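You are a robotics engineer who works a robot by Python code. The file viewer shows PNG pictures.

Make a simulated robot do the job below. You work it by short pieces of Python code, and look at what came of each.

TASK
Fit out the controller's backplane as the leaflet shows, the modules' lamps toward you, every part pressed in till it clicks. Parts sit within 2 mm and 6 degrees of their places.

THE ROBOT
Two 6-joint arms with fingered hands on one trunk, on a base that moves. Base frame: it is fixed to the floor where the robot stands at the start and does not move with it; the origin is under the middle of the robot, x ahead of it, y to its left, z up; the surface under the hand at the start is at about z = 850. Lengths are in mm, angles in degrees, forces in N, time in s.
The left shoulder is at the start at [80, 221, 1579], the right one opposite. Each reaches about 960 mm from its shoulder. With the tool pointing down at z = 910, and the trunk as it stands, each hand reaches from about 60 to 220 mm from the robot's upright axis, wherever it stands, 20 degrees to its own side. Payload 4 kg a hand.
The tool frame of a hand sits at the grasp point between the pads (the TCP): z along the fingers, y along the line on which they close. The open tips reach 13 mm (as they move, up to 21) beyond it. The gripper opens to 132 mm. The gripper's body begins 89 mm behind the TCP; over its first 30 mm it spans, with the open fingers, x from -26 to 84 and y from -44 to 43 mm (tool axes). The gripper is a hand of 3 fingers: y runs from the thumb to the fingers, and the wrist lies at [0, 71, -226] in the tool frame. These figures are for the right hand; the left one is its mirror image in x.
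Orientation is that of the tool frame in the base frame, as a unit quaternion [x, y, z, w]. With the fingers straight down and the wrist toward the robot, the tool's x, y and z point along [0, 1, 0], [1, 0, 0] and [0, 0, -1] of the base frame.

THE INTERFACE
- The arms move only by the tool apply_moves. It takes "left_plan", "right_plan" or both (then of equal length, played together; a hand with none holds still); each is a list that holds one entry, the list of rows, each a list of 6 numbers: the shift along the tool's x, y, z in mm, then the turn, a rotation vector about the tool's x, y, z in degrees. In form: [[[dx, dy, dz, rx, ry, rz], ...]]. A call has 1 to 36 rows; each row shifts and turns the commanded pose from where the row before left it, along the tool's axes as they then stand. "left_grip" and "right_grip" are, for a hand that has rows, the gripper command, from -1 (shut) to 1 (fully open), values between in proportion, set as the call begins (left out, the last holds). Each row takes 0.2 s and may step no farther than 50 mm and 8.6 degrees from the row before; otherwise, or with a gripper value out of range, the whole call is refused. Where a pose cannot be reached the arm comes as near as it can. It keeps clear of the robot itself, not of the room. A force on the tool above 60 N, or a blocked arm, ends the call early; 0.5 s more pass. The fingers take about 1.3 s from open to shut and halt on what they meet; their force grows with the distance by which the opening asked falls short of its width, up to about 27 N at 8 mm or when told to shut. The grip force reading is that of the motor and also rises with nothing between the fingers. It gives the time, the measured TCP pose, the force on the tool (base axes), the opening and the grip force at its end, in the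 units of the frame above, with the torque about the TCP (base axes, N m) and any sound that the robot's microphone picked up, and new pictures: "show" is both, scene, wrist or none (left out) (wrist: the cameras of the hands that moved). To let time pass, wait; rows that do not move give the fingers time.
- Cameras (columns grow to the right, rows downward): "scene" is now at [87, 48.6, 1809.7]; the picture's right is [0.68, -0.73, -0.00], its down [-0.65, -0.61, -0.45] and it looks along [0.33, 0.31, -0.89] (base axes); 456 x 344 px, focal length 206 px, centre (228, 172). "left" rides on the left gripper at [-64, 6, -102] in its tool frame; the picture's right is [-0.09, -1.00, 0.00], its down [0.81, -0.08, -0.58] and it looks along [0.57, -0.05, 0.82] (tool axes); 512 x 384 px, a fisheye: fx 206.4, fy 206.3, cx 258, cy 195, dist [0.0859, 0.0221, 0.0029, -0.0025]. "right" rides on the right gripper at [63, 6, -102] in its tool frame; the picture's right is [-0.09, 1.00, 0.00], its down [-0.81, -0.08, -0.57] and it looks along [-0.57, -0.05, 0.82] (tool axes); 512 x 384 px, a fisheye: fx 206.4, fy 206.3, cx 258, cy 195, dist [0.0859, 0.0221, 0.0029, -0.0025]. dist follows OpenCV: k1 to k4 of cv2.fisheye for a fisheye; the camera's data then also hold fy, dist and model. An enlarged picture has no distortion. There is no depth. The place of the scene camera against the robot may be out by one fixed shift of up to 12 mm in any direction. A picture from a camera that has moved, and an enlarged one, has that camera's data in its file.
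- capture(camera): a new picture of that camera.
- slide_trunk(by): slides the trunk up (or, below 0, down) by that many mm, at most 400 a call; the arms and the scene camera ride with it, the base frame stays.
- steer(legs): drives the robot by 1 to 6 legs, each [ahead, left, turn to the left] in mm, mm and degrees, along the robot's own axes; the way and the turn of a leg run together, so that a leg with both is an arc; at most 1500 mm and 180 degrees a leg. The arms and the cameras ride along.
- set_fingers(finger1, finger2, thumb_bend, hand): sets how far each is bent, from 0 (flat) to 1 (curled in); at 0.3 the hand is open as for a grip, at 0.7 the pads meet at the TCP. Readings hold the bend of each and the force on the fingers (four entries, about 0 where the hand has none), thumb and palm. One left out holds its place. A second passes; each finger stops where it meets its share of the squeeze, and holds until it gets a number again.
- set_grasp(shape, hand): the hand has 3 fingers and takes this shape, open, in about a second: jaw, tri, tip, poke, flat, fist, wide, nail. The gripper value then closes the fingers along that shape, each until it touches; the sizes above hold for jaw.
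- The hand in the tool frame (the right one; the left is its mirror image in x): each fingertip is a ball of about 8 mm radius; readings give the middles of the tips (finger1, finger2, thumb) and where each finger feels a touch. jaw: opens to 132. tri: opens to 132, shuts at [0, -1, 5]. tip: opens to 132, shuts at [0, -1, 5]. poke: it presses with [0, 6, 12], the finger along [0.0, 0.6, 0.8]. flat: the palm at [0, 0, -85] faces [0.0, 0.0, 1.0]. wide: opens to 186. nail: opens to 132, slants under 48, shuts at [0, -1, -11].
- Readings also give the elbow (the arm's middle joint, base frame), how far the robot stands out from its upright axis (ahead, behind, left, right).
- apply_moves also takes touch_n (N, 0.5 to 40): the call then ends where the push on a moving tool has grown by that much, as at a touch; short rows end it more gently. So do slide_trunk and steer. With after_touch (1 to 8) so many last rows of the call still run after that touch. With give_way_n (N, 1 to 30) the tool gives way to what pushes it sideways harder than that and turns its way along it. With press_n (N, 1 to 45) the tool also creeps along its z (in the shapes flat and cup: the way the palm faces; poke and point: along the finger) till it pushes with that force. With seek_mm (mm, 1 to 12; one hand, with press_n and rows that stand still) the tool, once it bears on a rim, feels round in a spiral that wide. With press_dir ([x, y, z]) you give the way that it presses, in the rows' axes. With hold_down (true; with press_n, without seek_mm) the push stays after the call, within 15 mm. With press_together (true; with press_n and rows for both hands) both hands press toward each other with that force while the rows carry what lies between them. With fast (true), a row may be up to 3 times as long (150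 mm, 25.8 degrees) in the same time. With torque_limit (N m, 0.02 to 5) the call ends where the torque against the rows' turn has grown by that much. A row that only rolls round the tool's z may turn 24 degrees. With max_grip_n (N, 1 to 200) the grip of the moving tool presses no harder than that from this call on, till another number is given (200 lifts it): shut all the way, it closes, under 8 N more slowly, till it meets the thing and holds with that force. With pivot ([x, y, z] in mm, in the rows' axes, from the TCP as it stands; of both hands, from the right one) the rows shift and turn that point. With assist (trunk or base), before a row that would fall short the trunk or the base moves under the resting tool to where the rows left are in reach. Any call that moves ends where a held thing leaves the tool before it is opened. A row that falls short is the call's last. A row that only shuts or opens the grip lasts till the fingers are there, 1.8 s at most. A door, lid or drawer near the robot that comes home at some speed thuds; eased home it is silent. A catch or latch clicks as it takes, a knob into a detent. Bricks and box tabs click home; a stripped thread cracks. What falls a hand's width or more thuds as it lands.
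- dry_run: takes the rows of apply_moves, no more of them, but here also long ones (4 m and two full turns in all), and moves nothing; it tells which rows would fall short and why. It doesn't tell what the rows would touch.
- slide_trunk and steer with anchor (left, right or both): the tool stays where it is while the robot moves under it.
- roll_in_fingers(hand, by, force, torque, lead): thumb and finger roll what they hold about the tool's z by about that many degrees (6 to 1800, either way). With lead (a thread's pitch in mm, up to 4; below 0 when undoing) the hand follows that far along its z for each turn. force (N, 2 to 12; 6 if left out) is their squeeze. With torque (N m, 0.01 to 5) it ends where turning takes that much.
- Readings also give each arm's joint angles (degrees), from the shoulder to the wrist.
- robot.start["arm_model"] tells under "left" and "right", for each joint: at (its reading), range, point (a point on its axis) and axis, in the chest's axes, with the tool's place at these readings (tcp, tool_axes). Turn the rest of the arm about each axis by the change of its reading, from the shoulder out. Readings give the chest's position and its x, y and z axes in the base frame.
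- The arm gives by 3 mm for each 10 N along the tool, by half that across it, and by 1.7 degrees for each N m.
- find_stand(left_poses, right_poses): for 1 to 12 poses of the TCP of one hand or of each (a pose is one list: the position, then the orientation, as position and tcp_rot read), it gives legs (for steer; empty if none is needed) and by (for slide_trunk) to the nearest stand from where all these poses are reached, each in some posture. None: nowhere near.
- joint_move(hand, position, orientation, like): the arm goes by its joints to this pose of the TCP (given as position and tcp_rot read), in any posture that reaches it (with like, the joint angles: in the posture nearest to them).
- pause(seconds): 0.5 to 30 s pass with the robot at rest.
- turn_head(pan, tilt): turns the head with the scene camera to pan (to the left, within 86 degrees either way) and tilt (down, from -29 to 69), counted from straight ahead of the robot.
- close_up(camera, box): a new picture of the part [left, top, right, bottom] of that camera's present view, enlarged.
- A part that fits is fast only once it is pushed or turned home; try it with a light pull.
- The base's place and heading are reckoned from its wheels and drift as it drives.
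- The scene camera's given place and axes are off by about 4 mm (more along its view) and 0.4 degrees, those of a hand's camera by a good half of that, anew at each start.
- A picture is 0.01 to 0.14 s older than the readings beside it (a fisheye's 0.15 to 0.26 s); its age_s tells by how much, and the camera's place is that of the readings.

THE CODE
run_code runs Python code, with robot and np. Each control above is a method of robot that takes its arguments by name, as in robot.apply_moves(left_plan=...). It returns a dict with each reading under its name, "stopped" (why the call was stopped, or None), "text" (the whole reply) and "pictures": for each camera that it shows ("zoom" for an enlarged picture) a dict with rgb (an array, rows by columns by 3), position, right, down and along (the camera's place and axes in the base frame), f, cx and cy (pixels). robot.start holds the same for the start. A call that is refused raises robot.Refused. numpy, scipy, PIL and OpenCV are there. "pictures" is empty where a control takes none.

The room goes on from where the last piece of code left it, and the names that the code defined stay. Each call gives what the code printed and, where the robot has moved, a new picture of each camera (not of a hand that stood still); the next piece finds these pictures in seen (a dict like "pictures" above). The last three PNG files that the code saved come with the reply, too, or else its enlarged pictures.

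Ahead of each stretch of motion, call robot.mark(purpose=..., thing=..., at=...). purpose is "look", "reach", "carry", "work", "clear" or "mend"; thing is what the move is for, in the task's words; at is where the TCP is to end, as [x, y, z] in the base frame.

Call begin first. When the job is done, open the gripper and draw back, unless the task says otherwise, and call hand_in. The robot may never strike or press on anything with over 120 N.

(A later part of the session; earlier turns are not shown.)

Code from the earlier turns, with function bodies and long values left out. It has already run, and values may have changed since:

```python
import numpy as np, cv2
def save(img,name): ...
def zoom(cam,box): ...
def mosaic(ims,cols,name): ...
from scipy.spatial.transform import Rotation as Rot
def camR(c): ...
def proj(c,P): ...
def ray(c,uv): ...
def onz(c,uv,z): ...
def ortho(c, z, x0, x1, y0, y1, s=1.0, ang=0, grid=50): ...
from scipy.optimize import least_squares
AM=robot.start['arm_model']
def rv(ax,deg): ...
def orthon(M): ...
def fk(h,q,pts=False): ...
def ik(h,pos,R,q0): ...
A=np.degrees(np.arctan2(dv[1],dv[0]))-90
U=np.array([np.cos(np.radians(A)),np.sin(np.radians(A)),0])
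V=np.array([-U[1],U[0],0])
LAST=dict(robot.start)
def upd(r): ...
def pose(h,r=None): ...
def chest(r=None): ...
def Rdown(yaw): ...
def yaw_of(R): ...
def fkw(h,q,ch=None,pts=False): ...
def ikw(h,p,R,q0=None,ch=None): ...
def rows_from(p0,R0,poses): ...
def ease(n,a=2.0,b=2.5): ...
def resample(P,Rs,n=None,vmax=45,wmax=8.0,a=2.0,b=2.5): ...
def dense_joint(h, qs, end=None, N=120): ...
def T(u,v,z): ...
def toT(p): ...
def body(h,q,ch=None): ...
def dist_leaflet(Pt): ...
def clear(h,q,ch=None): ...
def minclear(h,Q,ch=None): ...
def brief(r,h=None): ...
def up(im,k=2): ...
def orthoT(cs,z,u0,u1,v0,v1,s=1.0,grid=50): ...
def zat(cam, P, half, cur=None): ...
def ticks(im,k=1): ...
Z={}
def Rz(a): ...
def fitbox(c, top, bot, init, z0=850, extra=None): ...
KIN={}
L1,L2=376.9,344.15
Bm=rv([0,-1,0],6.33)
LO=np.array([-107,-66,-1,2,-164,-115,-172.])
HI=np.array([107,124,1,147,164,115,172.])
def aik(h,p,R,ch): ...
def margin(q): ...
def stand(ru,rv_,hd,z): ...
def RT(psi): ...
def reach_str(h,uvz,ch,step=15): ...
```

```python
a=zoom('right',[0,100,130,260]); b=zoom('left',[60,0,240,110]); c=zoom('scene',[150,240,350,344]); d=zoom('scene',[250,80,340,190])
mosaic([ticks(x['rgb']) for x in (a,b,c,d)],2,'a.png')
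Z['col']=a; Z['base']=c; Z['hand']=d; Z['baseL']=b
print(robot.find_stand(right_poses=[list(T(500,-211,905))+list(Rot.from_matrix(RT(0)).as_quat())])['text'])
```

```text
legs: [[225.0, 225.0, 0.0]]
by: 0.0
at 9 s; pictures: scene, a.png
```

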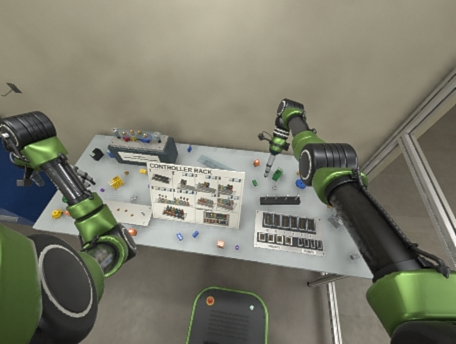

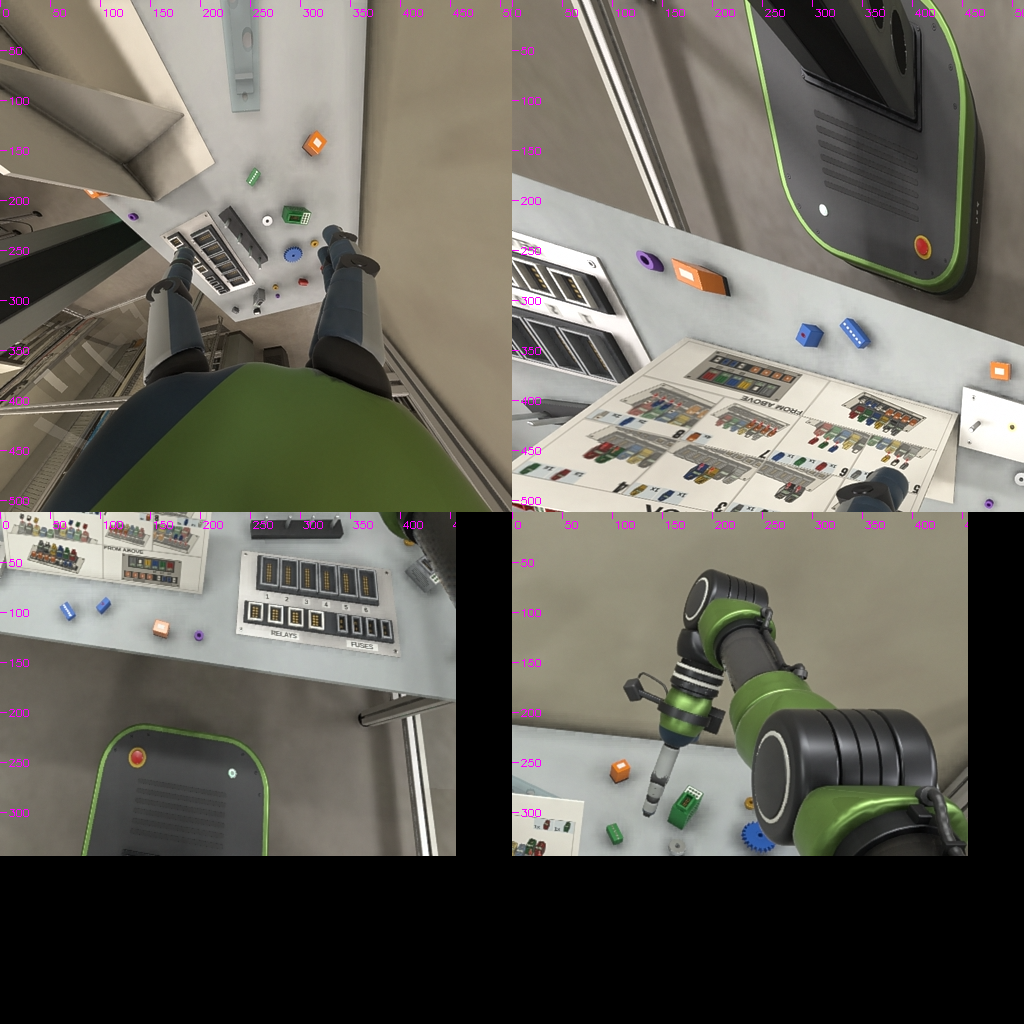

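```python
def tri(obs):
    M=np.zeros((3,3)); b=np.zeros(3)
    for c,px in obs:
        d=ray(c,[px])[0]; Q=np.eye(3)-np.outer(d,d); M+=Q; b+=Q@c['position']
    P=np.linalg.solve(M,b); return P,[np.linalg.norm(np.cross(P-c['position'],ray(c,[px])[0])) for c,px in obs]
P,e=tri([(Z['base'],(137,757-512)),(Z['baseL'],(922-512,246))]); print(toT(P),e)
P2,e=tri([(Z['base'],(232,773-512)),(Z['baseL'],(824-512,210))]); print(toT(P2),e)
zb=P2[2]
print('column foot',toT(onz(Z['baseL'],[(803-512,79),(920-512,130)],zb)))
print('base front',toT(onz(Z['base'],[(180,729-512),(98,800-512),(268,800-512)],zb)))
print('leg foot',toT(onz(Z['base'],[(362,720-512)],0)))
print('fence rail',toT(onz(Z['base'],[(400,700-512),(425,850-512)],40)))
def dry(h,poses):
    rows=rows_from(*pose(h),poses); return robot.dry_run(**{h+'_plan':[rows]})['text']
print(robot.find_stand(right_poses=[list(T(761,-178,885))+list(Rot.from_matrix(RT(330)).as_quat())])['text'])
print(robot.find_stand(right_poses=[list(T(531,-460,885))+list(Rot.from_matrix(RT(220)).as_quat())])['text'])
print(robot.find_stand(left_poses=[list(T(771,872,885))+list(Rot.from_matrix(RT(163)).as_quat())])['text'])
```

```text
[150.9 131.4 253.6] [np.float64(2.639499446132612), np.float64(2.639499446132609)]
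[ 149.4 -138.4  246.9] [np.float64(3.023904833349015), np.float64(3.023904833348869)]
column foot [[ -53.5 -140.4  246.9]
 [ -53.   126.9  246.9]]
base front [[ 233.7   20.8  246.9]
 [  36.5  220.2  246.9]
 [  98.1 -238.9  246.9]]
leg foot [[ 361.9 -590.9    0. ]]
fence rail [[ 435.1 -711.3   40. ]
 [  37.3 -733.1   40. ]]
legs: [[300.0, -225.0, 0.0], [0.0, 0.0, 15.0]]
by: -100.0
legs: []
by: -200.0
legs: [[300.0, 300.0, 0.0]]
by: -200.0
at 9 s; pictures: scene
```

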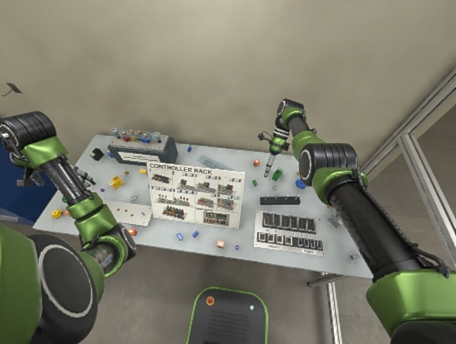

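```python
def feas(S,uvz,psi,dzs=(0,40),Dmax=708,mg=4):
    # S: (...,3) shoulder places in table frame. returns +1 (CCW), -1 (CW) or 0 ; normal wrist
    out=None; y=np.array([np.cos(np.radians(psi)),np.sin(np.radians(psi)),0]); z=np.array([0,0,-1.]); x=np.cross(y,z)
    d7=-0.638*y+0.770*z
    for dz in dzs:
        W=np.array(uvz,float)+[0,0,dz+225.6]+70.7*y-S
        az=np.arctan2(W[...,1],W[...,0]); rho=np.hypot(W[...,0],W[...,1]); D=np.linalg.norm(W,axis=-1)
        b=np.arccos(np.clip((D*D-L1*L1-L2*L2)/(2*L1*L2),-1,1)); a1=np.arctan2(L2*np.sin(b),L1+L2*np.cos(b))
        p1=np.arctan2(W[...,2],rho)-a1; pf=p1+b+np.radians(6.33)
        f=np.stack([np.cos(pf)*np.cos(az),np.cos(pf)*np.sin(az),np.sin(pf)],-1)
        j6=np.degrees(np.arccos(f@d7)); n=np.cross(f,d7); n/=np.linalg.norm(n,axis=-1)[...,None]
        j7=np.degrees(np.arctan2(np.cross(x,n)@d7,n@x))
        E=S+L1*np.stack([np.cos(p1)*np.cos(az),np.cos(p1)*np.sin(az),np.sin(p1)],-1); Wp=S+W
        cl=np.full(D.shape,1e9)
        for a_,b_,r_ in [(S,E,68),(E,Wp,60)]:
            for k in np.linspace(0,1,8):
                Pp=(a_+(b_-a_)*k).reshape(-1,3); cl=np.minimum(cl,(dist_leaflet(Pp)-r_).reshape(D.shape))
        ok=(D<Dmax)&(rho>170)&(j6<115-mg)&(j6>15)&(np.abs(j7)<172-mg)&(np.degrees(b)+12<143)&(np.degrees(p1)+84>-35)&(cl>25)&(E[...,2]>1010)&(np.abs(az)<np.radians(100))
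        rel=(psi-np.degrees(az)+180)%360-180
        o=np.where(ok,np.sign(rel),0)
        out=o if out is None else np.where(o==out,o,0)
    return out
SUS=np.arange(275,24,-50); SVS=np.arange(900,-551,-50); SZS=[1580,1500,1420,1340]
def show(name,uvz,psi,**kw):
    print(name,uvz,psi)
    for su in SUS:
        line='%4d '%su
        for sz in SZS:
            S=np.stack([np.full(len(SVS),su),SVS,np.full(len(SVS),sz)],-1).astype(float)
            line+=''.join({1:'+',-1:'-',0:'.'}[int(k)] for k in feas(S,uvz,psi,**kw))+' | '
        print(line)
print('     '+('900   600   300   0    -300    | ')*4)
show('slot1',(500,-130,903),180); show('slot3',(500,-211,903),180); show('slot6',(500,-332,903),180); show('slot3',(500,-211,903),0,dzs=(0,25)); show('slot5',(500,-292,903),0,dzs=(0,25)); show('slot2',(500,-171,903),270);show('slot2',(500,-171,903),90)
show('gray',(531,-460,885),221); show('gray',(531,-460,885),41,dzs=(0,20));show('gray',(531,-460,885),131)
show('black',(771,872,885),163); show('black',(771,872,885),253); show('black',(771,872,885),343,dzs=(0,20))
show('yellow',(603,676,885),144);show('yellow',(603,676,885),324,dzs=(0,20)); show('blue',(805,788,885),180)
show('green',(761,-178,885),150); show('green',(761,-178,885),330,dzs=(0,20)); show('red',(835,-400,885),60,dzs=(0,20)); show('red',(835,-400,885),240); show('red',(835,-400,885),150)
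```

```text
.. | -------....................... | 
  75 .............................. | .............................. | .............................. | .............................. | 
  25 .............................. | .............................. | .............................. | .............................. | 
black (771, 872, 885) 343
 275 .............................. | .............................. | .............................. | .............................. | 
 225 .............................. | .............................. | .............................. | .............................. | 
 175 .............................. | .............................. | .............................. | .............................. | 
 125 .............................. | .............................. | .............................. | .............................. | 
  75 .............................. | .............................. | .............................. | .............................. | 
  25 .............................. | .............................. | .............................. | .............................. | 
yellow (603, 676, 885) 144
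 275 .++++++++++++................. | ..+++++++++++++............... | ..++++++++++++++.............. | ...............+.............. | 
 225 .++++++++++++................. | .+++++++++++++................ | .++++++++++++++............... | ............++++.............. | 
 175 ++++++++++++.................. | .++++++++++++................. | .++++++++++++++............... | ...........++++............... | 
 125 +++++++++++................... | ++++++++++++.................. | ++++++++++++++................ | ..........+++++............... | 
  75 +++++++++..................... | +++++++++++................... | +++++++++++++................. | ........++++++................ | 
  25 ..++++........................ | ++++++++++.................... | +++++++++++................... | +++++++++++++................. | 
yellow (603, 676, 885) 324
 275 .......------................. | ..........--.................. | .............................. | .............................. | 
 225 .......-----.................. | ..........----................ | ............-................. | .............................. | 
 175 .....-----.................... | .........----................. | ............--................ | .............................. | 
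 125 .............................. | .........--................... | ...........--................. | .............-................ | 
  75 .............................. | .......-...................... | ..........-................... | .............................. | 
  25 .............................. | .............................. | .............................. | .............................. | 
blue (805, 788, 885) 180
 275 -...++++...................... | -...++++++.................... | -....+++++++.................. | .......+++++.................. | 
 225 -...++........................ | -....++++..................... | -....+++++.................... | .....++++++................... | 
 175 .............................. | -....++....................... | -....++++..................... | .....+++++.................... | 
 125 .............................. | .............................. | -....+........................ | .....+++...................... | 
  75 .............................. | .............................. | .............................. | .............................. | 
  25 .............................. | .............................. | .............................. | .............................. | 
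green (761, -178, 885) 150
 275 ..................++++++++++.. | ..................++++++++++++ | ...................+++++++++++ | ...........................+++ | 
 225 .................+++++++++.... | ..................++++++++++.. | ..................++++++++++++ | .........................+++++ | 
 175 ....................+++....... | .................++++++++++... | ..................+++++++++++. | ..................++++++++++++ | 
 125 .............................. | ...................+++++...... | .................++++++++++... | ..................++++++++++.. | 
  75 .............................. | .............................. | ...................+++++...... | .................+++++++++.... | 
  25 .............................. | .............................. | .............................. | .............................. | 
green (761, -178, 885) 330
 275 .............................. | ..........................-... | ............................-. | .............................. | 
 225 .............................. | .............................. | .............................. | .............................. | 
 175 .............................. | .............................. | .............................. | .............................. | 
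 125 .............................. | .............................. | .............................. | .............................. | 
  75 .............................. | .............................. | .............................. | .............................. | 
  25 .............................. | .............................. | .............................. | .............................. | 
red (835, -400, 885) 60
 275 .............................. | .............................. | .....................++++..... | ...................+++........ | 
 225 .............................. | .............................. | .............................. | ......................++...... | 
 175 .............................. | .............................. | .............................. | .............................. | 
 125 .............................. | .............................. | .............................. | .............................. | 
  75 .............................. | .............................. | .............................. | .............................. | 
  25 .............................. | .............................. | .............................. | .............................. | 
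red (835, -400, 885) 240
 275 ..........................---. | ......................-------- | .....................--------- | ...................----------- | 
 225 .............................. | .........................----- | ......................-------- | .....................--------- | 
 175 .............................. | .............................. | .........................----- | .......................------- | 
 125 .............................. | .............................. | .............................. | .............................. | 
  75 .............................. | .............................. | .............................. | .............................. | 
  25 .............................. | .............................. | .............................. | .............................. | 
red (835, -400, 885) 150
 275 ......................+++++++. | ......................++++++++ | ......................++++++++ | .......................+....++ | 
 225 .............................. | .....................+++++++++ | ......................++++++++ | ......................++++++++ | 
 175 .............................. | .............................. | .....................+++++++++ | ......................++++++++ | 
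 125 .............................. | .............................. | .............................. | ......................+++++++. | 
  75 .............................. | .............................. | .............................. | .............................. | 
  25 .............................. | .............................. | .............................. | .............................. |
at 9 s; pictures: none, as the robot has not moved
```

```python
SUS=np.arange(325,-26,-25); SVS=np.arange(900,-551,-25); SZS=[1580,1520,1460,1400,1340]
def fmap(items,name):
    rowsI=[]
    for nm,uvz,psi,dzs in items:
        cells=[]
        for sz in SZS:
            Vv,Uu=np.meshgrid(SVS,SUS); S=np.stack([Uu,Vv,np.full_like(Uu,sz)],-1).astype(float)
            o=feas(S,uvz,psi,dzs=dzs); im=np.full(o.shape+(3,),235,np.uint8); im[o>0]=(220,60,60); im[o<0]=(60,90,230)
            im=cv2.resize(im,None,fx=5,fy=4,interpolation=cv2.INTER_NEAREST)
            for g in (600,300,0,-300): im[:,(900-g)//25*5+2]=0 if g==0 else 130
            for g in (275,175,75): im[(325-g)//25*4+2,:]=150
            cells.append(np.pad(im,((1,2),(2,2),(0,0))))
        row=np.hstack([np.full((cells[0].shape[0],110,3),255,np.uint8)]+cells); cv2.putText(row,f'{nm} {psi}',(2,30),0,0.45,(0,0,0),1); rowsI.append(row)
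    save(np.vstack(rowsI),name)
n_=(0,40); t_=(0,20)
fmap([('slot1',(500,-130,903),180,n_),('slot3',(500,-211,903),180,n_),('slot6',(500,-332,903),180,n_),('slot1',(500,-130,903),0,t_),('slot3',(500,-211,903),0,t_),('slot5',(500,-292,903),0,t_),('slot2',(500,-171,903),270,n_),('slot2',(500,-171,903),90,n_),('slot6',(500,-332,903),270,n_),
('gray',(531,-460,885),221,n_),('gray',(531,-460,885),41,t_),('gray',(531,-460,885),131,n_),('black',(771,872,885),163,n_),('black',(771,872,885),253,n_),('yellow',(603,676,885),144,n_),('blue',(805,788,885),180,n_),('green',(761,-178,885),150,n_),('green',(761,-178,885),330,t_),('red',(835,-400,885),60,t_),('red',(835,-400,885),240,n_),('red',(835,-400,885),150,n_)],'a.png')
```

```text
at 9 s; pictures: a.png
```

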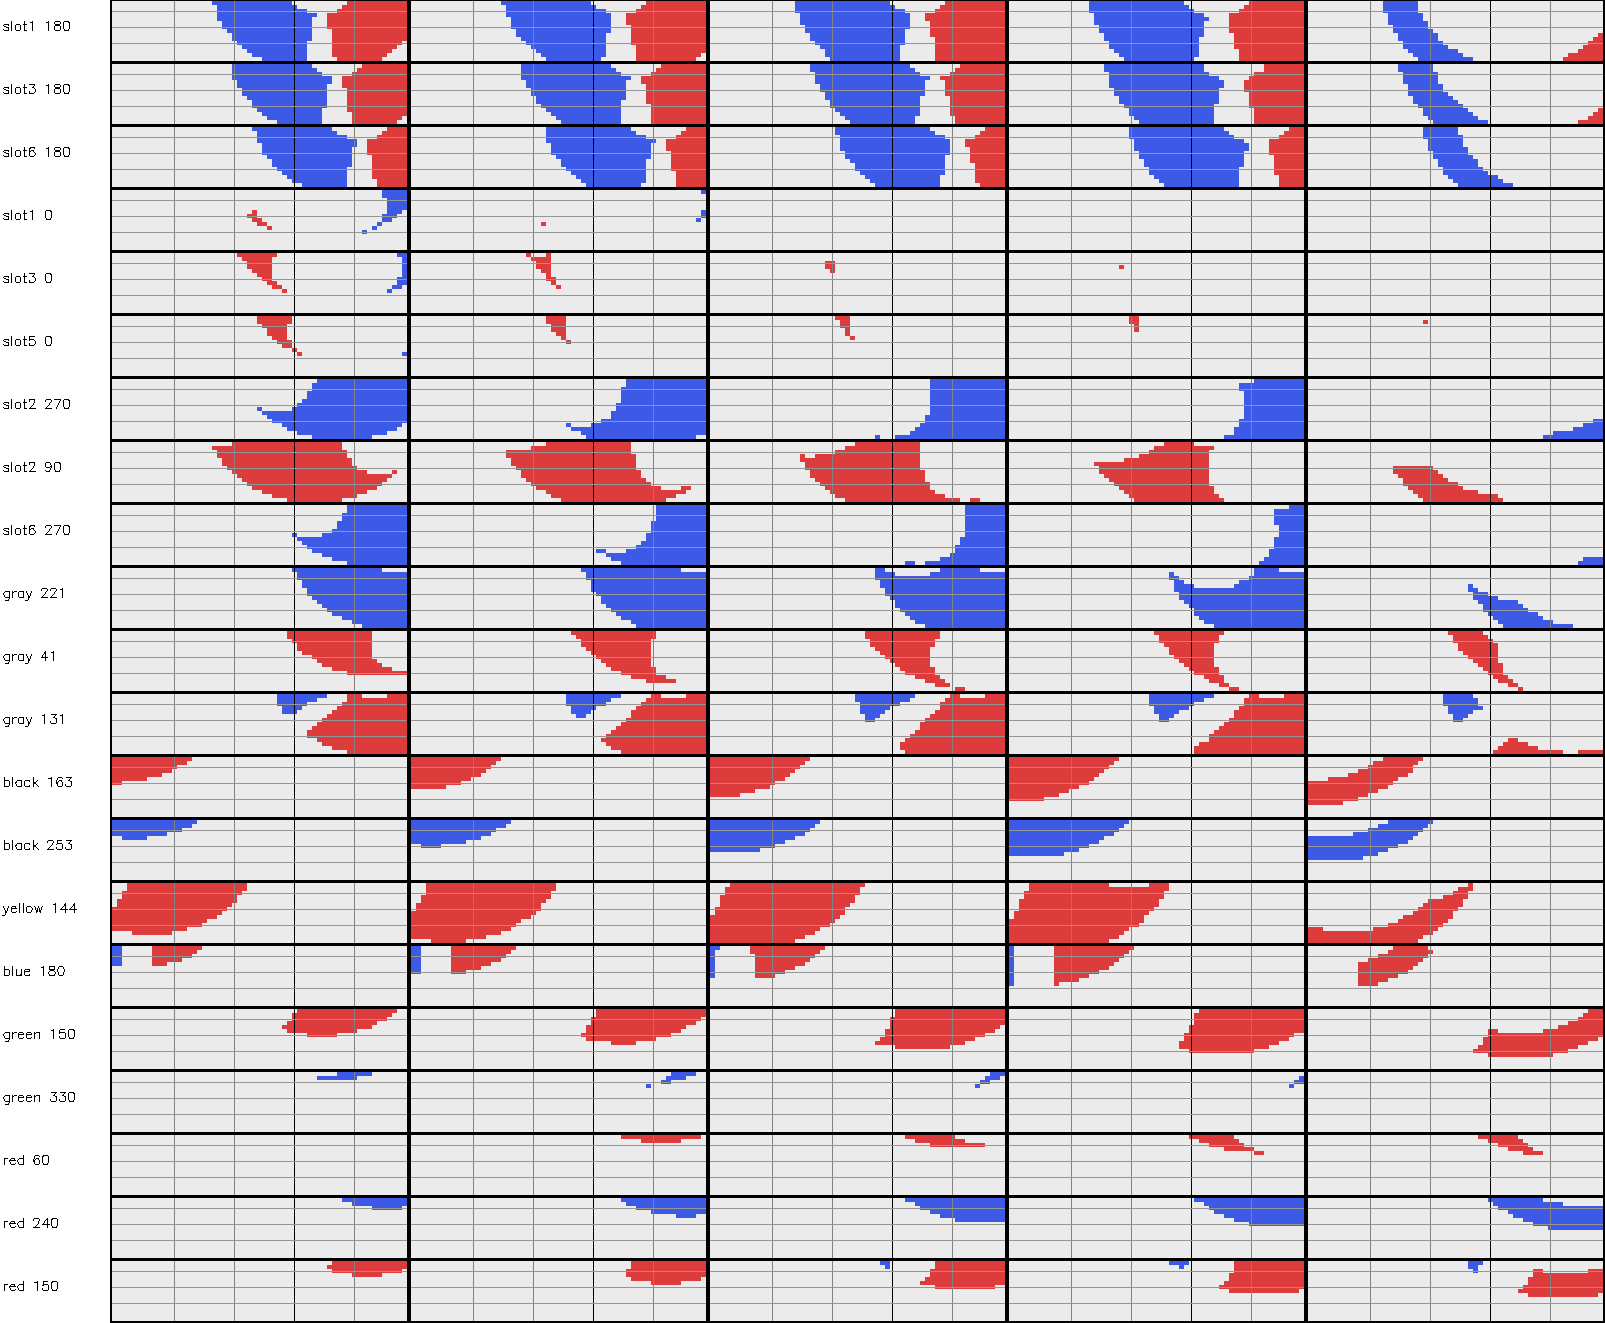

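```python
from scipy import ndimage as ndi
def gold(c,amin=6):
    im=c['rgb'].astype(float); s=ndi.gaussian_filter((im[...,0]+im[...,1])/2-im[...,2],0.7)
    mx=ndi.maximum_filter(s,15); m=(s>np.maximum(28,0.55*mx))&(im[...,0]>im[...,1])&(im[...,1]>0.6*im[...,0])
    lab,n=ndi.label(m); idx=np.arange(1,n+1); ar=ndi.sum(m,lab,idx); cm=np.array(ndi.center_of_mass(s*m,lab,idx)).reshape(-1,2)[:,::-1]
    k=ar>=amin; return cm[k],ar[k]
BV={}
BV['rA']=zat('right',T(500,-170,866),75); BV['rB']=zat('right',T(500,-290,866),75); BV['rC']=Z['s3']; BV['rD']=Z['s2']
BV['sA']=zat('scene',T(470,-160,866),85); BV['sB']=zat('scene',T(470,-300,866),85)
for k in ['rA','rB']:
    g,ar=gold(BV[k]); t=toT(onz(BV[k],g,866)); o=np.lexsort((t[:,0],np.round(t[:,1]/2.5)))
    print(k,len(g)); print(t[o][:44,:2].T)
mosaic([ticks(up(BV[k]['rgb'],1.6),1.6) for k in ['sA','sB','rA','rB']],2,'a.png')
```

```text
rA 99
[[ 514.8  503.6  507.4  511.5  515.6  479.5  483.6  487.5  491.6  495.7  499.7  503.8  507.8  511.9  515.9  479.5  483.6  487.6  491.7  495.7  499.8  503.8
   507.9  511.9  516.   401.6  407.1  412.7  417.4  417.5  401.6  407.2  412.8  479.9  484.   487.9  492.   496.1  500.1  504.1  508.2  512.3  516.3  479.9]
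 [-296.9 -292.1 -293.  -292.9 -292.9 -256.7 -256.8 -256.8 -256.9 -256.8 -256.9 -256.9 -257.  -257.  -257.  -252.3 -252.3 -252.4 -252.3 -252.4 -252.4 -252.4
  -252.4 -252.4 -252.5 -231.7 -231.8 -231.8 -232.3 -226.3 -225.7 -225.8 -225.9 -216.3 -216.3 -216.4 -216.4 -216.4 -216.5 -216.5 -216.5 -216.6 -216.6 -211.8]]
rB 84
[[ 478.7  482.7  486.8  490.9  494.9  499.   503.   507.1  511.1  515.2  478.7  482.8  486.8  491.   494.9  499.   503.1  507.1  511.2  515.2  403.5  413.4
   479.1  483.2  487.2  491.3  495.3  499.4  503.4  507.5  511.5  515.6  479.2  483.2  487.3  491.3  495.4  499.4  503.5  507.5  511.6  515.6  406.   413.7]
 [-338.  -338.  -338.  -338.1 -338.1 -338.1 -338.1 -338.2 -338.2 -338.2 -333.5 -333.4 -333.6 -333.5 -333.7 -333.6 -333.6 -333.7 -333.7 -333.7 -309.9 -309.9
  -297.4 -297.5 -297.5 -297.5 -297.5 -297.6 -297.6 -297.6 -297.6 -297.6 -292.9 -293.  -293.  -293.  -293.  -293.1 -293.1 -293.1 -293.1 -293.1 -281.4 -281.2]]
at 9 s; pictures: a.png
```

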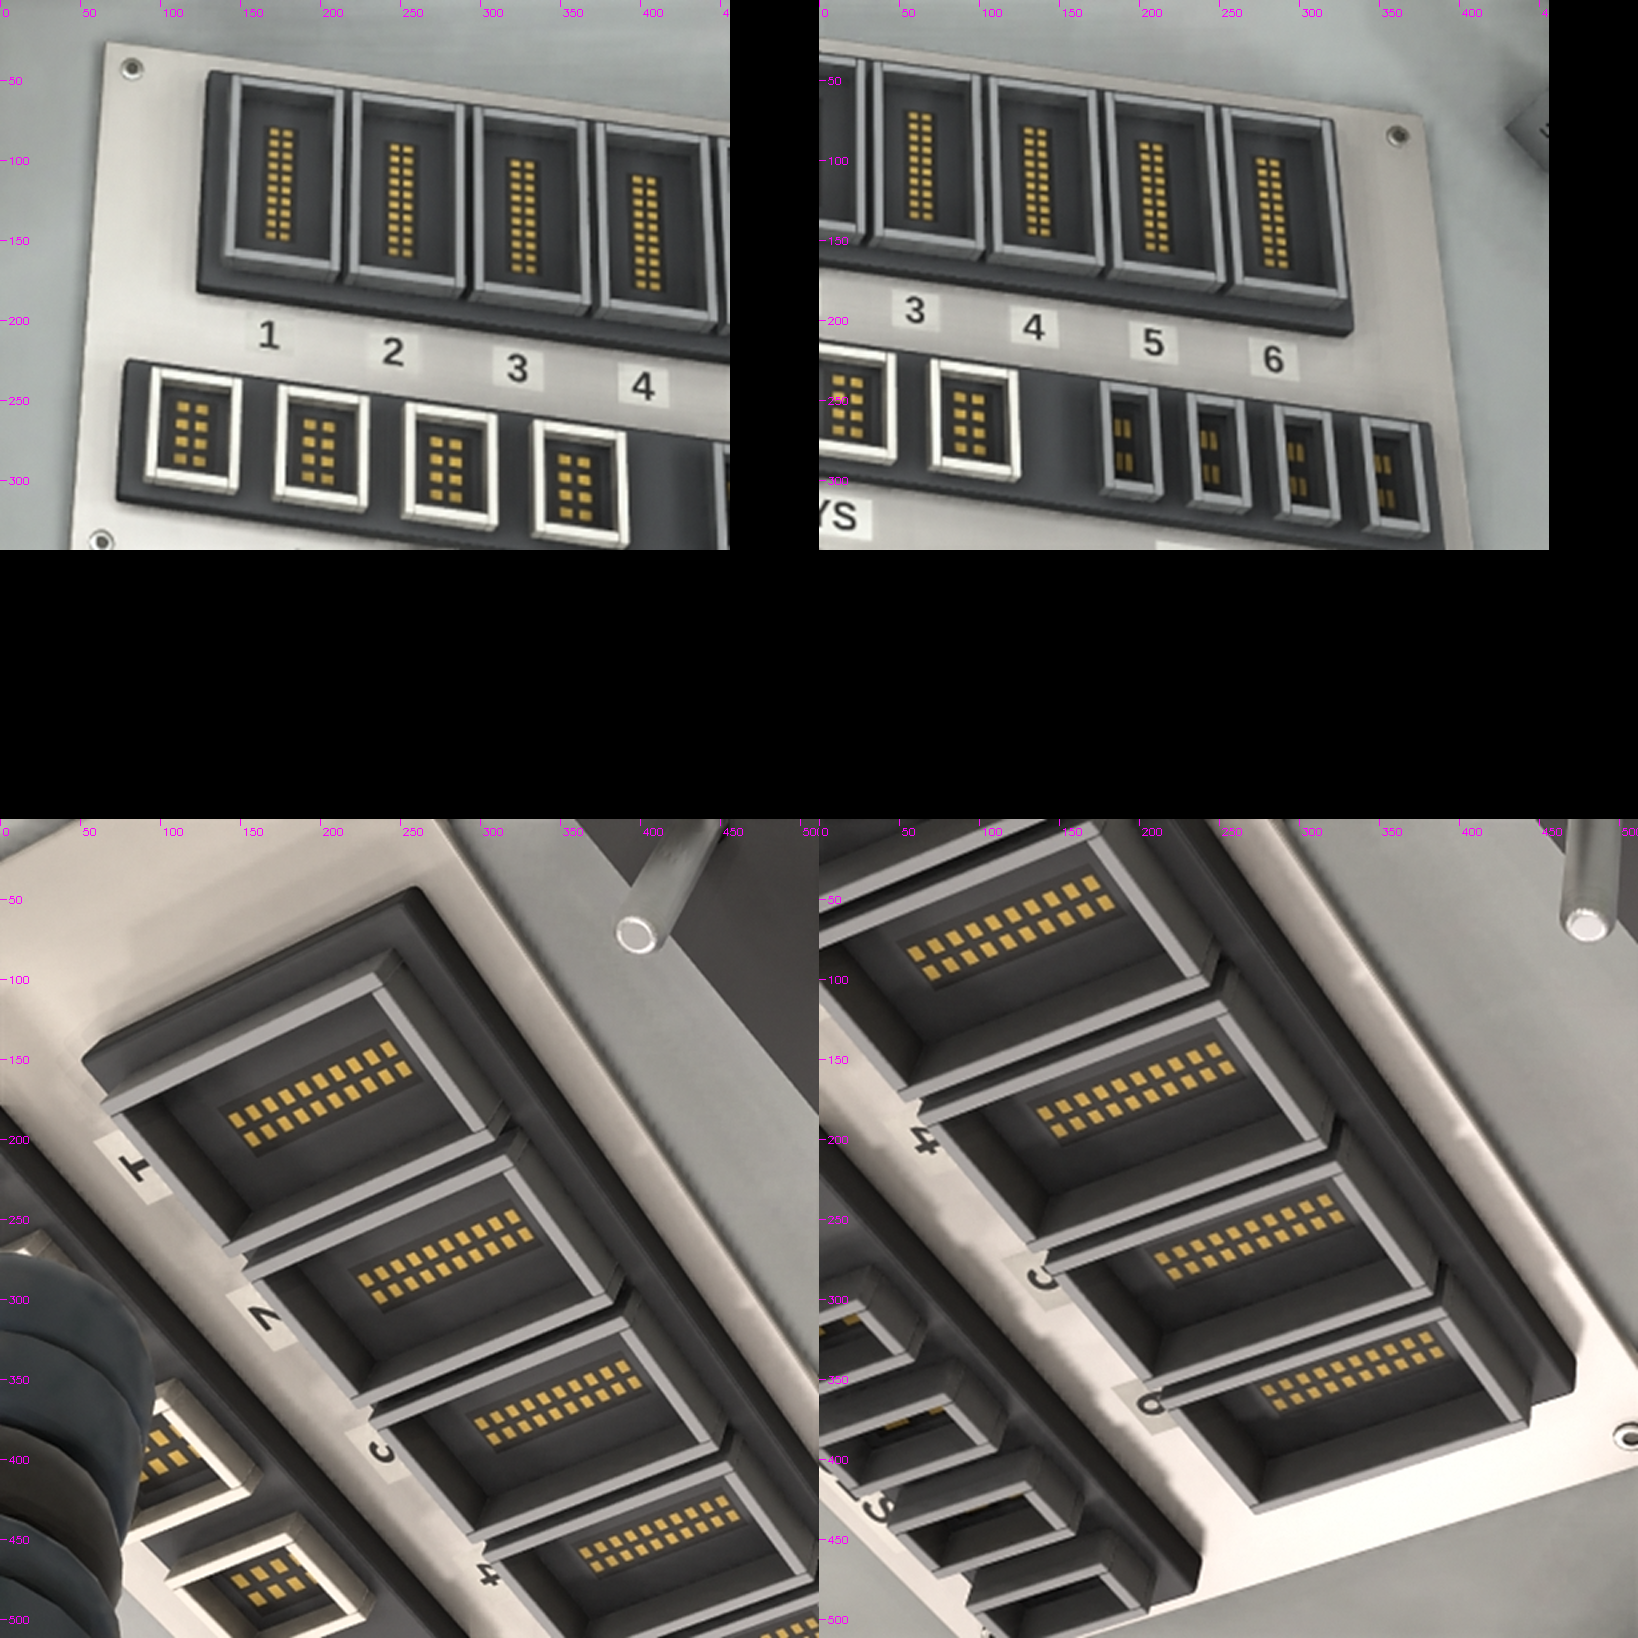

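```python
def mkT(p,R): M=np.eye(4); M[:3,:3]=R; M[:3,3]=p; return M
def tf(M,P): return np.asarray(P,float)@M[:3,:3].T+M[:3,3]
def dT(x): return mkT(x[:3],Rot.from_rotvec(np.radians(x[3:6])).as_matrix())
# backplane frame: origin = middle of the module row at contact level; x away from robot, y left
SLOT=[100,60,20,-20,-60,-100]
MPADS=np.array([[ -18+4*i,b+s*2.25,0] for b in SLOT for i in range(10) for s in (-1,1)],float)
from scipy.spatial import cKDTree
def fit_blobs(views,model,M0,det=gold,gate=(1.9,1.2,0.7),free=6,verbose=True,dets=None):
    dets=dets or [det(c)[0] for c in views]; M=M0.copy()
    for g in gate:
        pairs=[]
        for c,d in zip(views,dets):
            if len(d)==0: continue
            W=tf(M,model); uv=proj(c,W); sc=c['f']/np.linalg.norm(W-c['position'],axis=1)
            dd,j=cKDTree(d).query(uv); k=dd<g*sc
            pairs.append((c,model[k],d[j[k]]))
        def full(x): return np.r_[x[0],x[1],x[2],x[4],x[5],x[3]] if free==6 else np.r_[x[0],x[1],x[2],0,0,x[3]]
        def f(x): return np.concatenate([(proj(c,tf(M@dT(full(x)),m))-d).ravel() for c,m,d in pairs])
        s=least_squares(f,np.zeros(free),loss='soft_l1',f_scale=0.5); M=M@dT(full(s.x))
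    if verbose: print('n',[len(p[1]) for p in pairs],'rms',round(float(np.sqrt(np.mean(s.fun**2))),2))
    return M,pairs
def descr(M):
    R=Rz(-A)@M[:3,:3]; e=Rot.from_matrix(R).as_euler('ZYX',degrees=True); return np.round(toT(M[:3,3]),2).tolist(),np.round(e,2).tolist()
c=BV['rA']; k=0.987; p0=T(497.6,-234.4,866); p0=c['position']+(p0-c['position'])*k
MB=mkT(p0,Rz(A-0.35))
MB,pairs=fit_blobs([BV['rA'],BV['rB']],MPADS,MB,free=4); print(descr(MB))
MB6,pairs=fit_blobs([BV['rA'],BV['rB']],MPADS,MB); print(descr(MB6))
def prof(c,P0,P1,search,step=4.0,trim=0.12):
    a,b=proj(c,np.array([P0,P1])); L=np.linalg.norm(b-a); n=max(2,int(L/step)); t=np.linspace(trim,1-trim,n)
    P=P0+(P1-P0)*t[:,None]; uv=proj(c,P); d=(b-a)/max(L,1e-6); nr=np.array([-d[1],d[0]])
    return t,uv,nr
def sample(im,uv): return cv2.remap(im,uv[...,0].astype(np.float32),uv[...,1].astype(np.float32),cv2.INTER_LINEAR,borderMode=cv2.BORDER_REPLICATE)
def edge_obs(c,segs,search_mm,thr=2.0,vis=None):
    # segs: list of (P0,P1,Pbright or None) in world. returns seg index, t, observed px, normal
    if '_f' not in c: c['_f']=cv2.GaussianBlur(c['rgb'].astype(np.float32),(0,0),0.9)
    im=c['_f']; H,W=im.shape[:2]; out=[]
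    for i,(P0,P1,Pb) in enumerate(segs):
        if (proj(c,np.array([P0,P1]))<-5000).any(): continue
        t,uv,nr=prof(c,P0,P1,0)
        sc=c['f']/np.linalg.norm((P0+P1)/2-c['position']); S=max(3,int(search_mm*sc)); o=np.arange(-S-1,S+2)
        k=(uv[:,0]>3)&(uv[:,0]<W-4)&(uv[:,1]>3)&(uv[:,1]<H-4)
        if vis is not None: k&=vis(c,P0+(P1-P0)*t[:,None])
        if k.sum()<2: continue
        t=t[k]; uv=uv[k]
        pr=sample(im,uv[:,None,:]+o[None,:,None]*nr); g=(pr[:,2:]-pr[:,:-2])/2
        if Pb is None: G=np.linalg.norm(g,axis=2)/1.7
        else: G=g.mean(2)*np.sign((proj(c,Pb)-proj(c,(P0+P1)/2))@nr)
        G=ndi.uniform_filter1d(G,3,axis=0); oo=o[1:-1]
        j=np.argmax(G*np.exp(-0.5*(oo/(1.2*S))**2),axis=1)
        for m in range(len(t)):
            jj=j[m]
            if 0<jj<len(oo)-1 and G[m,jj]>thr:
                a,b,cc=G[m,jj-1:jj+2]; den=a-2*b+cc; off=oo[jj]+(np.clip(0.5*(a-cc)/den,-1,1) if den<0 else 0)
                out.append((i,t[m],*(uv[m]+off*nr),*nr,sc))
    return np.array(out).reshape(-1,7)
def edge_fit(views,segfn,x0,searches=(2.5,1.2,0.6),prior=None,vis=None,thr=2.0,verbose=True):
    x=np.array(x0,float)
    for sm in searches:
        obs=[edge_obs(c,segfn(x,c),sm,thr,(lambda c_,P:vis(x,c_,P)) if vis else None) for c in views]
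        def f(y):
            r=[]
            for c,o in zip(views,obs):
                if not len(o): continue
                sg=segfn(y,c); P0=np.array([s[0] for s in sg]); P1=np.array([s[1] for s in sg]); i=o[:,0].astype(int)
                uv=proj(c,P0[i]+(P1[i]-P0[i])*o[:,1:2]); r.append(((uv-o[:,2:4])*o[:,4:6]).sum(1)/o[:,6])
            if prior is not None: r.append(prior(y))
            return np.concatenate(r)
        s=least_squares(f,x,loss='cauchy',f_scale=max(0.12,sm*0.2),x_scale=1.0,diff_step=None); x=s.x
    if verbose: print('edge pts',[len(o) for o in obs],'median mm',round(float(np.median(np.abs(s.fun))),3),'inl',round(float((np.abs(s.fun)<0.3).mean()),2))
    return x
def rect_segs(M,ca,cb,L,W,z,bright=0):
    P=[np.array([ca+sa*L/2,cb+sb*W/2,z]) for sa,sb in [(-1,-1),(1,-1),(1,1),(-1,1)]]; out=[]
    for i in range(4):
        a,b=P[i],P[(i+1)%4]; m=(a+b)/2; d=np.array([ca,cb,z])-m; d/=np.linalg.norm(d)
        out.append((tf(M,a),tf(M,b),None if bright==0 else tf(M,m+d*bright)))
    return out
def draw(c,segs,k=1.0,col=(255,0,255),im=None):
    im=up(c['rgb'],k) if im is None else im
    im=np.ascontiguousarray(im)
    for s in segs:
        a,b=(proj(c,np.array([s[0],s[1]]))+0.5)*k-0.5
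        if min(a.min(),b.min())<-3000 or max(a.max(),b.max())>9000: continue
        cv2.line(im,tuple(np.round(a*16).astype(int)),tuple(np.round(b*16).astype(int)),col,1,cv2.LINE_AA,4)
    return im
def msock(x,c=None):
    return sum([rect_segs(MB6,0,b,x[0],x[1],x[4],1)+rect_segs(MB6,0,b,x[2],x[3],x[5],-1) for b in SLOT],[])
xs=edge_fit([BV['rA'],BV['rB']],msock,[63,37,58,32,12,12]); print(np.round(xs,2).tolist())
mosaic([draw(BV[k],msock(xs),1.6) for k in ['rA','rB']],2,'a.png')
```

```text
n [83, 80] rms 0.2
([500.45, -232.35, 869.89], [-0.54, 0.0, 0.0])
n [83, 80] rms 0.15
([500.04, -232.66, 869.26], [-0.41, 0.14, -0.23])
edge pts [960, 1058] median mm 0.044 inl 1.0
[62.98, 36.77, 57.28, 31.22, 11.69, 11.61]
at 9 s; pictures: a.png
```

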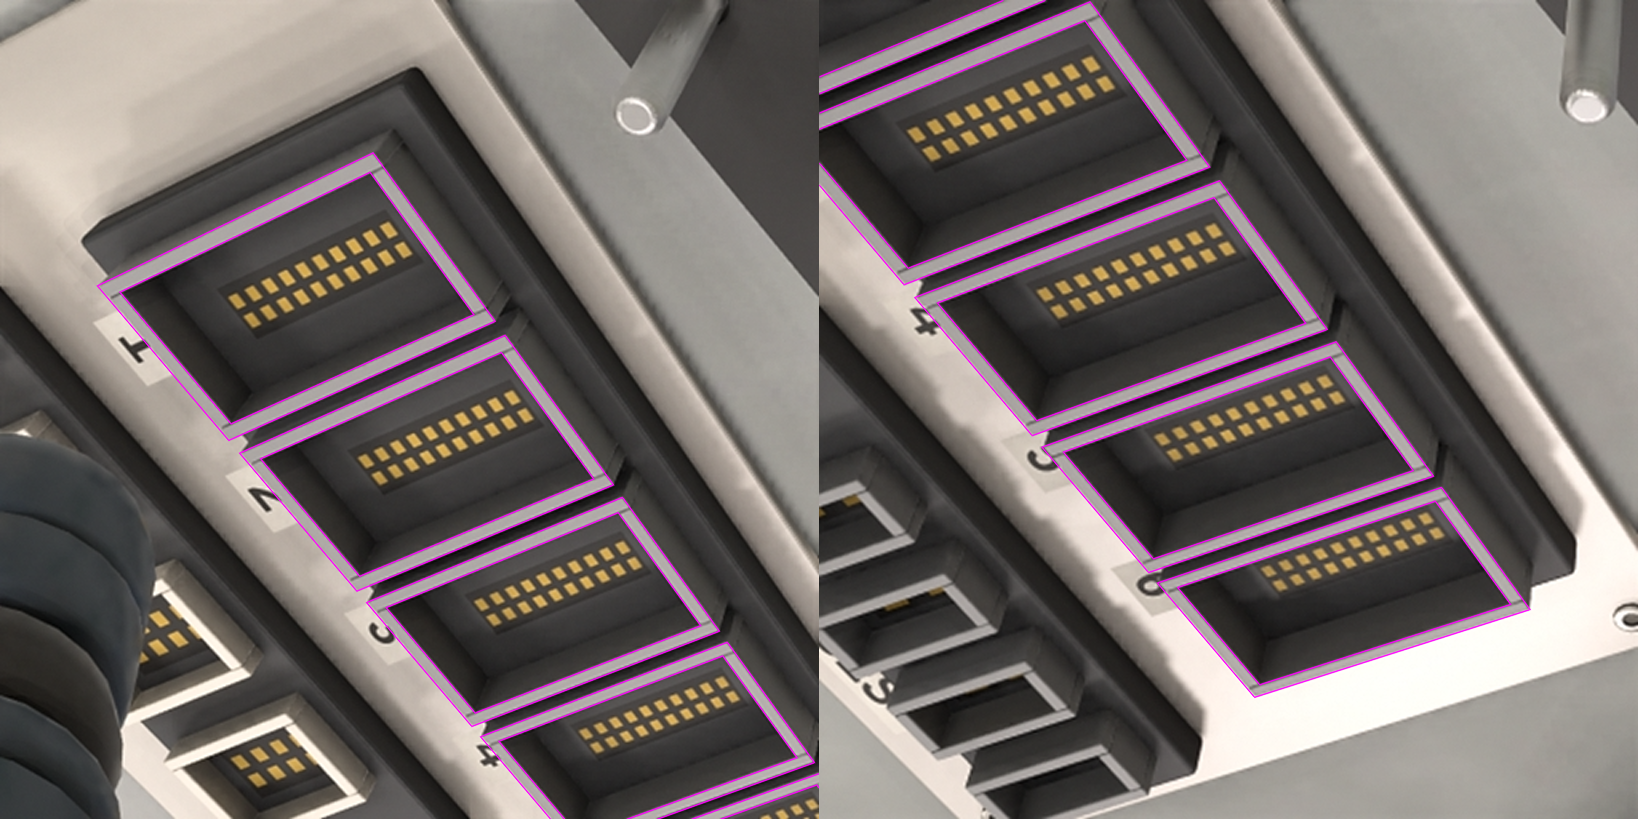

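```python
def inB(M,P): return tf(np.linalg.inv(M),P)
def onplane(c,uv,M,z):
    d=ray(c,uv)@M[:3,:3]; o=inB(M,c['position']); t=(z-o[2])/d[:,2]; return o+d*t[:,None]
g,ar=gold(BV['rC']); t=onplane(BV['rC'],g,MB6,0); print(t[t[:,0]<-50][:,:2].round(2).T.tolist())
g,ar=gold(BV['rD']); t=onplane(BV['rD'],g,MB6,0); print(t[t[:,0]<-50][:,:2].round(2).T.tolist())
MS=mkT(T(500,-230,866),Rz(A))
g,_=gold(BV['sA'],3); t=toT(onz(BV['sA'],g,866)); m=t[(t[:,0]>460)&(t[:,1]>-150)]; print(len(m),m.mean(0))
MS=mkT(m.mean(0)[0]*U+(m.mean(0)[1]-100)*V+[0,0,866],Rz(A))
c=BV['sA']; MS[:3,3]+=0
MS,_=fit_blobs([BV['sA']],MPADS,MS,det=lambda c:gold(c,3),free=4); MS,_=fit_blobs([BV['sA'],BV['sB']],MPADS,MS,det=lambda c:gold(c,3),free=4); print(descr(MS))
for k in ['sA','sB']:
    g,_=gold(BV[k],3); t=onplane(BV[k],g,MS,0); t=t[t[:,0]<-50]; print(t[np.argsort(t[:,1])][:,:2].round(1).T.tolist())
```

```text
[[-79.55, -84.25, -89.75, -79.6, -95.27, -84.24, -89.71, -95.22, -79.61, -84.3, -79.58, -84.22, -89.73, -94.82, -79.56, -84.24, -89.74, -95.18, -79.55, -84.24, -89.69, -95.28], [127.79, 128.01, 127.95, 121.88, 127.99, 122.1, 122.1, 122.11, 47.38, 48.0, 41.66, 42.18, 42.18, 41.05, 7.7, 8.04, 8.02, 8.04, 1.67, 2.17, 2.18, 2.18]]
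[[-79.66, -84.26, -89.75, -79.67, -95.25, -84.29, -89.73, -95.29, -82.76, -92.46, -82.69, -92.4], [7.92, 7.92, 7.91, 2.0, 7.93, 2.07, 2.09, 2.1, -46.47, -46.47, -74.74, -74.73]]
20 [ 497.9 -131.4  866. ]
n [80] rms 0.11
n [80, 80] rms 0.22
([496.94, -231.34, 866.82], [-0.35, 0.0, 0.0])
[[-84.3, -89.8, -78.8, -95.3, -95.3, -78.8, -84.4, -89.8, -78.8, -89.8, -84.3, -95.3, -84.3, -95.4, -89.9, -78.9, -78.9, -95.3, -89.9, -84.4, -84.3, -78.9, -95.3, -89.8, -89.8, -78.8, -84.3, -95.4, -89.8, -78.9, -95.4, -84.4], [1.8, 1.8, 1.9, 2.0, 7.7, 7.8, 7.8, 7.8, 42.0, 42.1, 42.1, 42.1, 47.9, 47.9, 47.9, 48.0, 82.0, 82.0, 82.2, 82.2, 88.0, 88.0, 88.0, 88.0, 122.1, 122.2, 122.3, 122.3, 128.0, 128.0, 128.2, 128.2]]
[[-92.4, -81.8, -81.9, -92.4, -92.9, -81.9, -81.8, -92.3, -92.6, -81.9, -92.5, -92.7, -81.9, -92.7, -95.5, -89.9, -84.5, -78.9, -84.4, -95.5, -89.9, -79.0, -78.9, -84.5, -95.5, -90.0, -90.0, -95.4, -84.5, -78.9], [-130.3, -130.3, -127.7, -127.5, -102.4, -102.3, -99.5, -99.4, -74.4, -72.9, -71.4, -46.3, -45.1, -43.5, 2.1, 2.2, 2.2, 2.3, 8.1, 8.1, 8.1, 8.1, 42.2, 42.2, 42.3, 42.3, 48.1, 48.1, 48.1, 48.1]]
at 9 s; pictures: none, as the robot has not moved
```

```python
RELB=[125,85,45,5]; FUSB=[-45,-73,-101,-129]; RA=-87.0
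RPADS=np.array([[RA+a,b+s*2.95,0] for b in RELB for a in (-8.25,-2.75,2.75,8.25) for s in (-1,1)],float)
def fs(x,c=None): return sum([rect_segs(MB6,RA+x[5],b+x[6],x[0],x[1],x[4],1)+rect_segs(MB6,RA+x[5],b+x[6],x[2],x[3],x[4],-1) for b in FUSB[:3]],[])
def rs(x,c=None): return sum([rect_segs(MB6,RA+x[5],b+x[6],x[0],x[1],x[4],1)+rect_segs(MB6,RA+x[5],b+x[6],x[2],x[3],x[4],-1) for b in (125,5)],[])
pri=lambda y:np.array([y[5]*30,y[6]*30])
for h0 in (8,10):
    xf=edge_fit([BV['rD']],fs,[35,19,29,13,h0,0,0],prior=pri); print(np.round(xf,2).tolist())
    xr=edge_fit([BV['rC']],rs,[35,29,29,23,h0,0,0],prior=pri); print(np.round(xr,2).tolist())
mosaic([draw(BV['rD'],fs(xf),1.5),draw(BV['rC'],rs(xr),1.5)],2,'a.png')
```

```text
edge pts [374] median mm 0.03 inl 1.0
[34.16, 18.3, 28.82, 12.81, 9.5, -0.07, -0.0]
edge pts [291] median mm 0.034 inl 0.99
[34.44, 28.48, 28.67, 22.7, 7.57, -0.0, 0.0]
edge pts [374] median mm 0.029 inl 1.0
[34.16, 18.3, 28.82, 12.81, 9.5, -0.07, -0.0]
edge pts [291] median mm 0.035 inl 0.99
[34.44, 28.49, 28.67, 22.7, 7.57, -0.0, 0.0]
at 9 s; pictures: a.png
```

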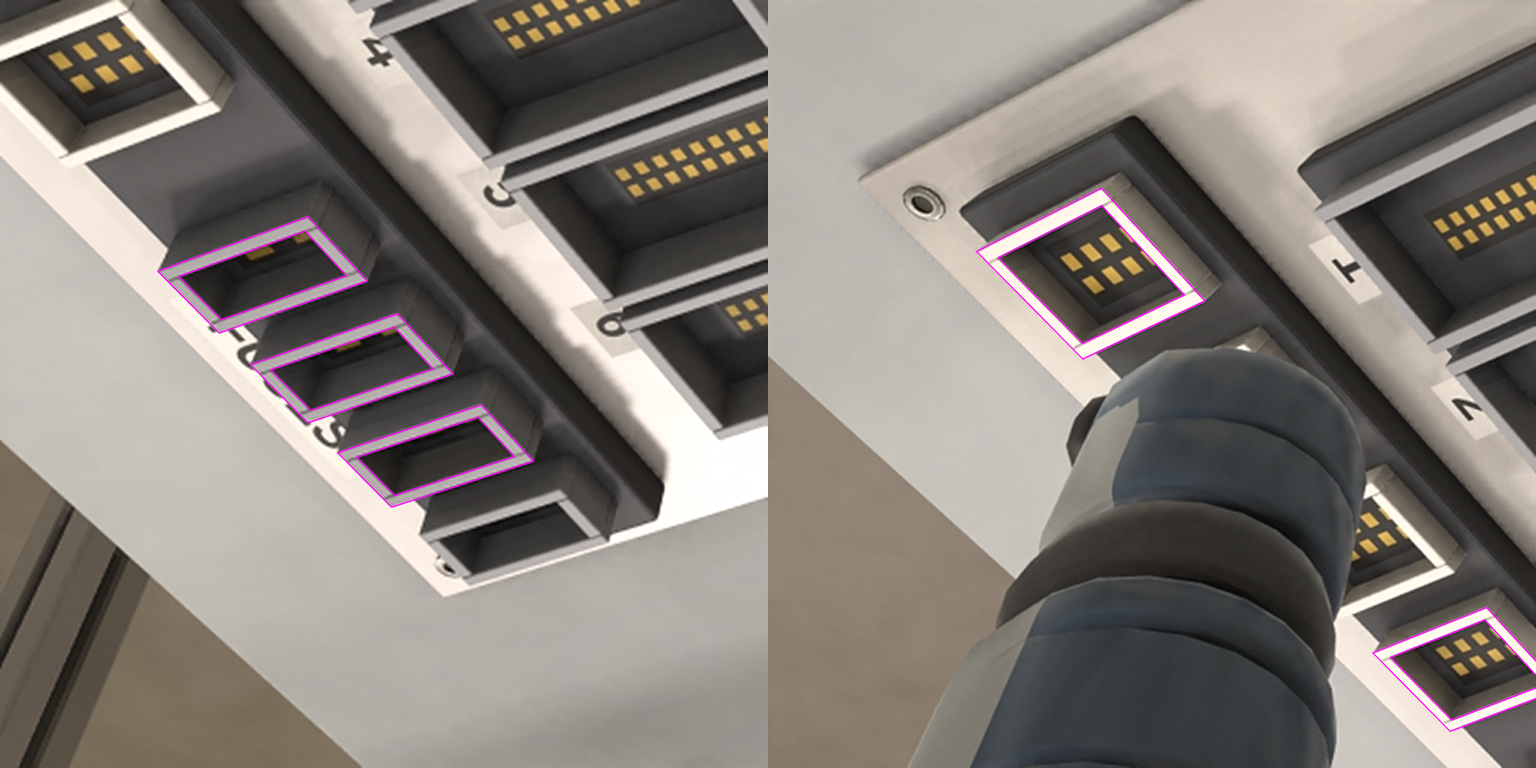

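```python
def box_segs(M,c,ca,cb,L,W,z0,z1,which='all'):
    # visible edges of a box in frame M seen from camera c
    o=inB(M,c['position']); lo=np.array([ca-L/2,cb-W/2,z0]); hi=np.array([ca+L/2,cb+W/2,z1]); out=[]
    visf=lambda ax,s:(o[ax]>hi[ax]) if s else (o[ax]<lo[ax])
    for ax in range(3):
        a1,a2=[k for k in range(3) if k!=ax]
        for s1 in (0,1):
            for s2 in (0,1):
                f1,f2=visf(a1,s1),visf(a2,s2)
                if not(f1 or f2): continue
                if which=='sil' and f1 and f2: continue
                P0=lo.copy(); P0[a1]=(lo,hi)[s1][a1]; P0[a2]=(lo,hi)[s2][a2]; P1=P0.copy(); P1[ax]=hi[ax]
                out.append((tf(M,P0),tf(M,P1),None))
    return out
def hit_box(o,P,lo,hi,eps=0.6):
    d=P-o; L=np.linalg.norm(d,axis=1); d=d/L[:,None]; d=np.where(np.abs(d)<1e-9,1e-9,d)
    t0=(lo-o)/d; t1=(hi-o)/d; tn=np.minimum(t0,t1).max(1); tx=np.maximum(t0,t1).min(1)
    return (tn<tx)&(tn<L-eps)&(tx>0)
def green_dots(c,amin=10):
    im=c['rgb'].astype(float); gry=ndi.gaussian_filter(im.min(2),0.7); 
    m=gry>0.62*np.percentile(gry,99.7); fill=ndi.binary_fill_holes(m)&~m
    lab,n=ndi.label(fill); idx=np.arange(1,n+1); ar=np.array(ndi.sum(fill,lab,idx)).reshape(-1); cm=np.array(ndi.center_of_mass(fill,lab,idx)).reshape(-1,2)[:,::-1]
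    gg=np.array(ndi.mean(im[...,1]-im[...,0],lab,idx)).reshape(-1)
    k=(ar>=amin)&(ar<4000)&(gg>8); return cm[k],ar[k]
c=Z['gr']
M0=mkT(T(761,-177,853),Rz(A+150.1))
def mm(x): return M0@dT([x[0],x[1],x[2],0,0,x[3]])
def segs1(x,c): return box_segs(mm(x),c,0,0,56,30,0,x[4])
x=edge_fit([c],segs1,[0,0,0,0,50]); print(np.round(x,2).tolist(),descr(mm(x))); Mg=mm(x)
d,_=green_dots(c); print(onplane(c,d,Mg,50).round(2)[:,:2].T.tolist())
d,_=gold(c); print(onplane(c,d,Mg,50).round(2)[:,:2].T.tolist())
print('panel',onplane(c,[(335,236),(405,240),(367,355),(300,349)],Mg,50).round(1).tolist())
for zz in (56,58,60): print(zz,onplane(c,[(175,252),(322,262),(303,341),(160,330)],Mg,zz).round(1)[:,:2].tolist())
a=zat('right',T(761,-178,900),36); b=zat('left',T(603,676,895),42); Z['gr2']=a; Z['ye2']=b
mosaic([ticks(draw(a,segs1(x,a),1.6),1.6),ticks(up(b['rgb'],1.6),1.6)],2,'a.png')
```

```text
edge pts [268] median mm 0.037 inl 0.79
[-0.36, 0.69, -3.35, 0.12, 49.68] ([760.97, -177.78, 849.65], [150.22, 0.0, 0.0])
[[-15.7, -23.04, -15.65, -23.03, -15.64, -23.01, -15.69, -23.02], [-8.32, -8.28, -2.51, -2.49, 3.43, 3.46, 9.23, 9.27]]
[[17.52, 13.76, 10.03, 6.3, 2.55, -1.19, 17.51, 13.78, 10.04, 6.28, 2.54, -1.19], [-1.35, -1.31, -1.28, -1.28, -1.29, -1.26, 2.13, 2.15, 2.14, 2.19, 2.16, 2.18]]
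panel [[-11.6, -12.6, 50.0], [-27.7, -13.1, 50.0], [-28.0, 13.9, 50.0], [-11.6, 13.8, 50.0]]
56 [[25.4, -7.7], [-8.1, -8.3], [-9.3, 9.9], [24.5, 10.1]]
58 [[25.9, -8.2], [-7.3, -8.8], [-8.4, 9.2], [25.1, 9.5]]
60 [[26.5, -8.7], [-6.4, -9.3], [-7.6, 8.6], [25.7, 8.8]]
at 9 s; pictures: a.png
```

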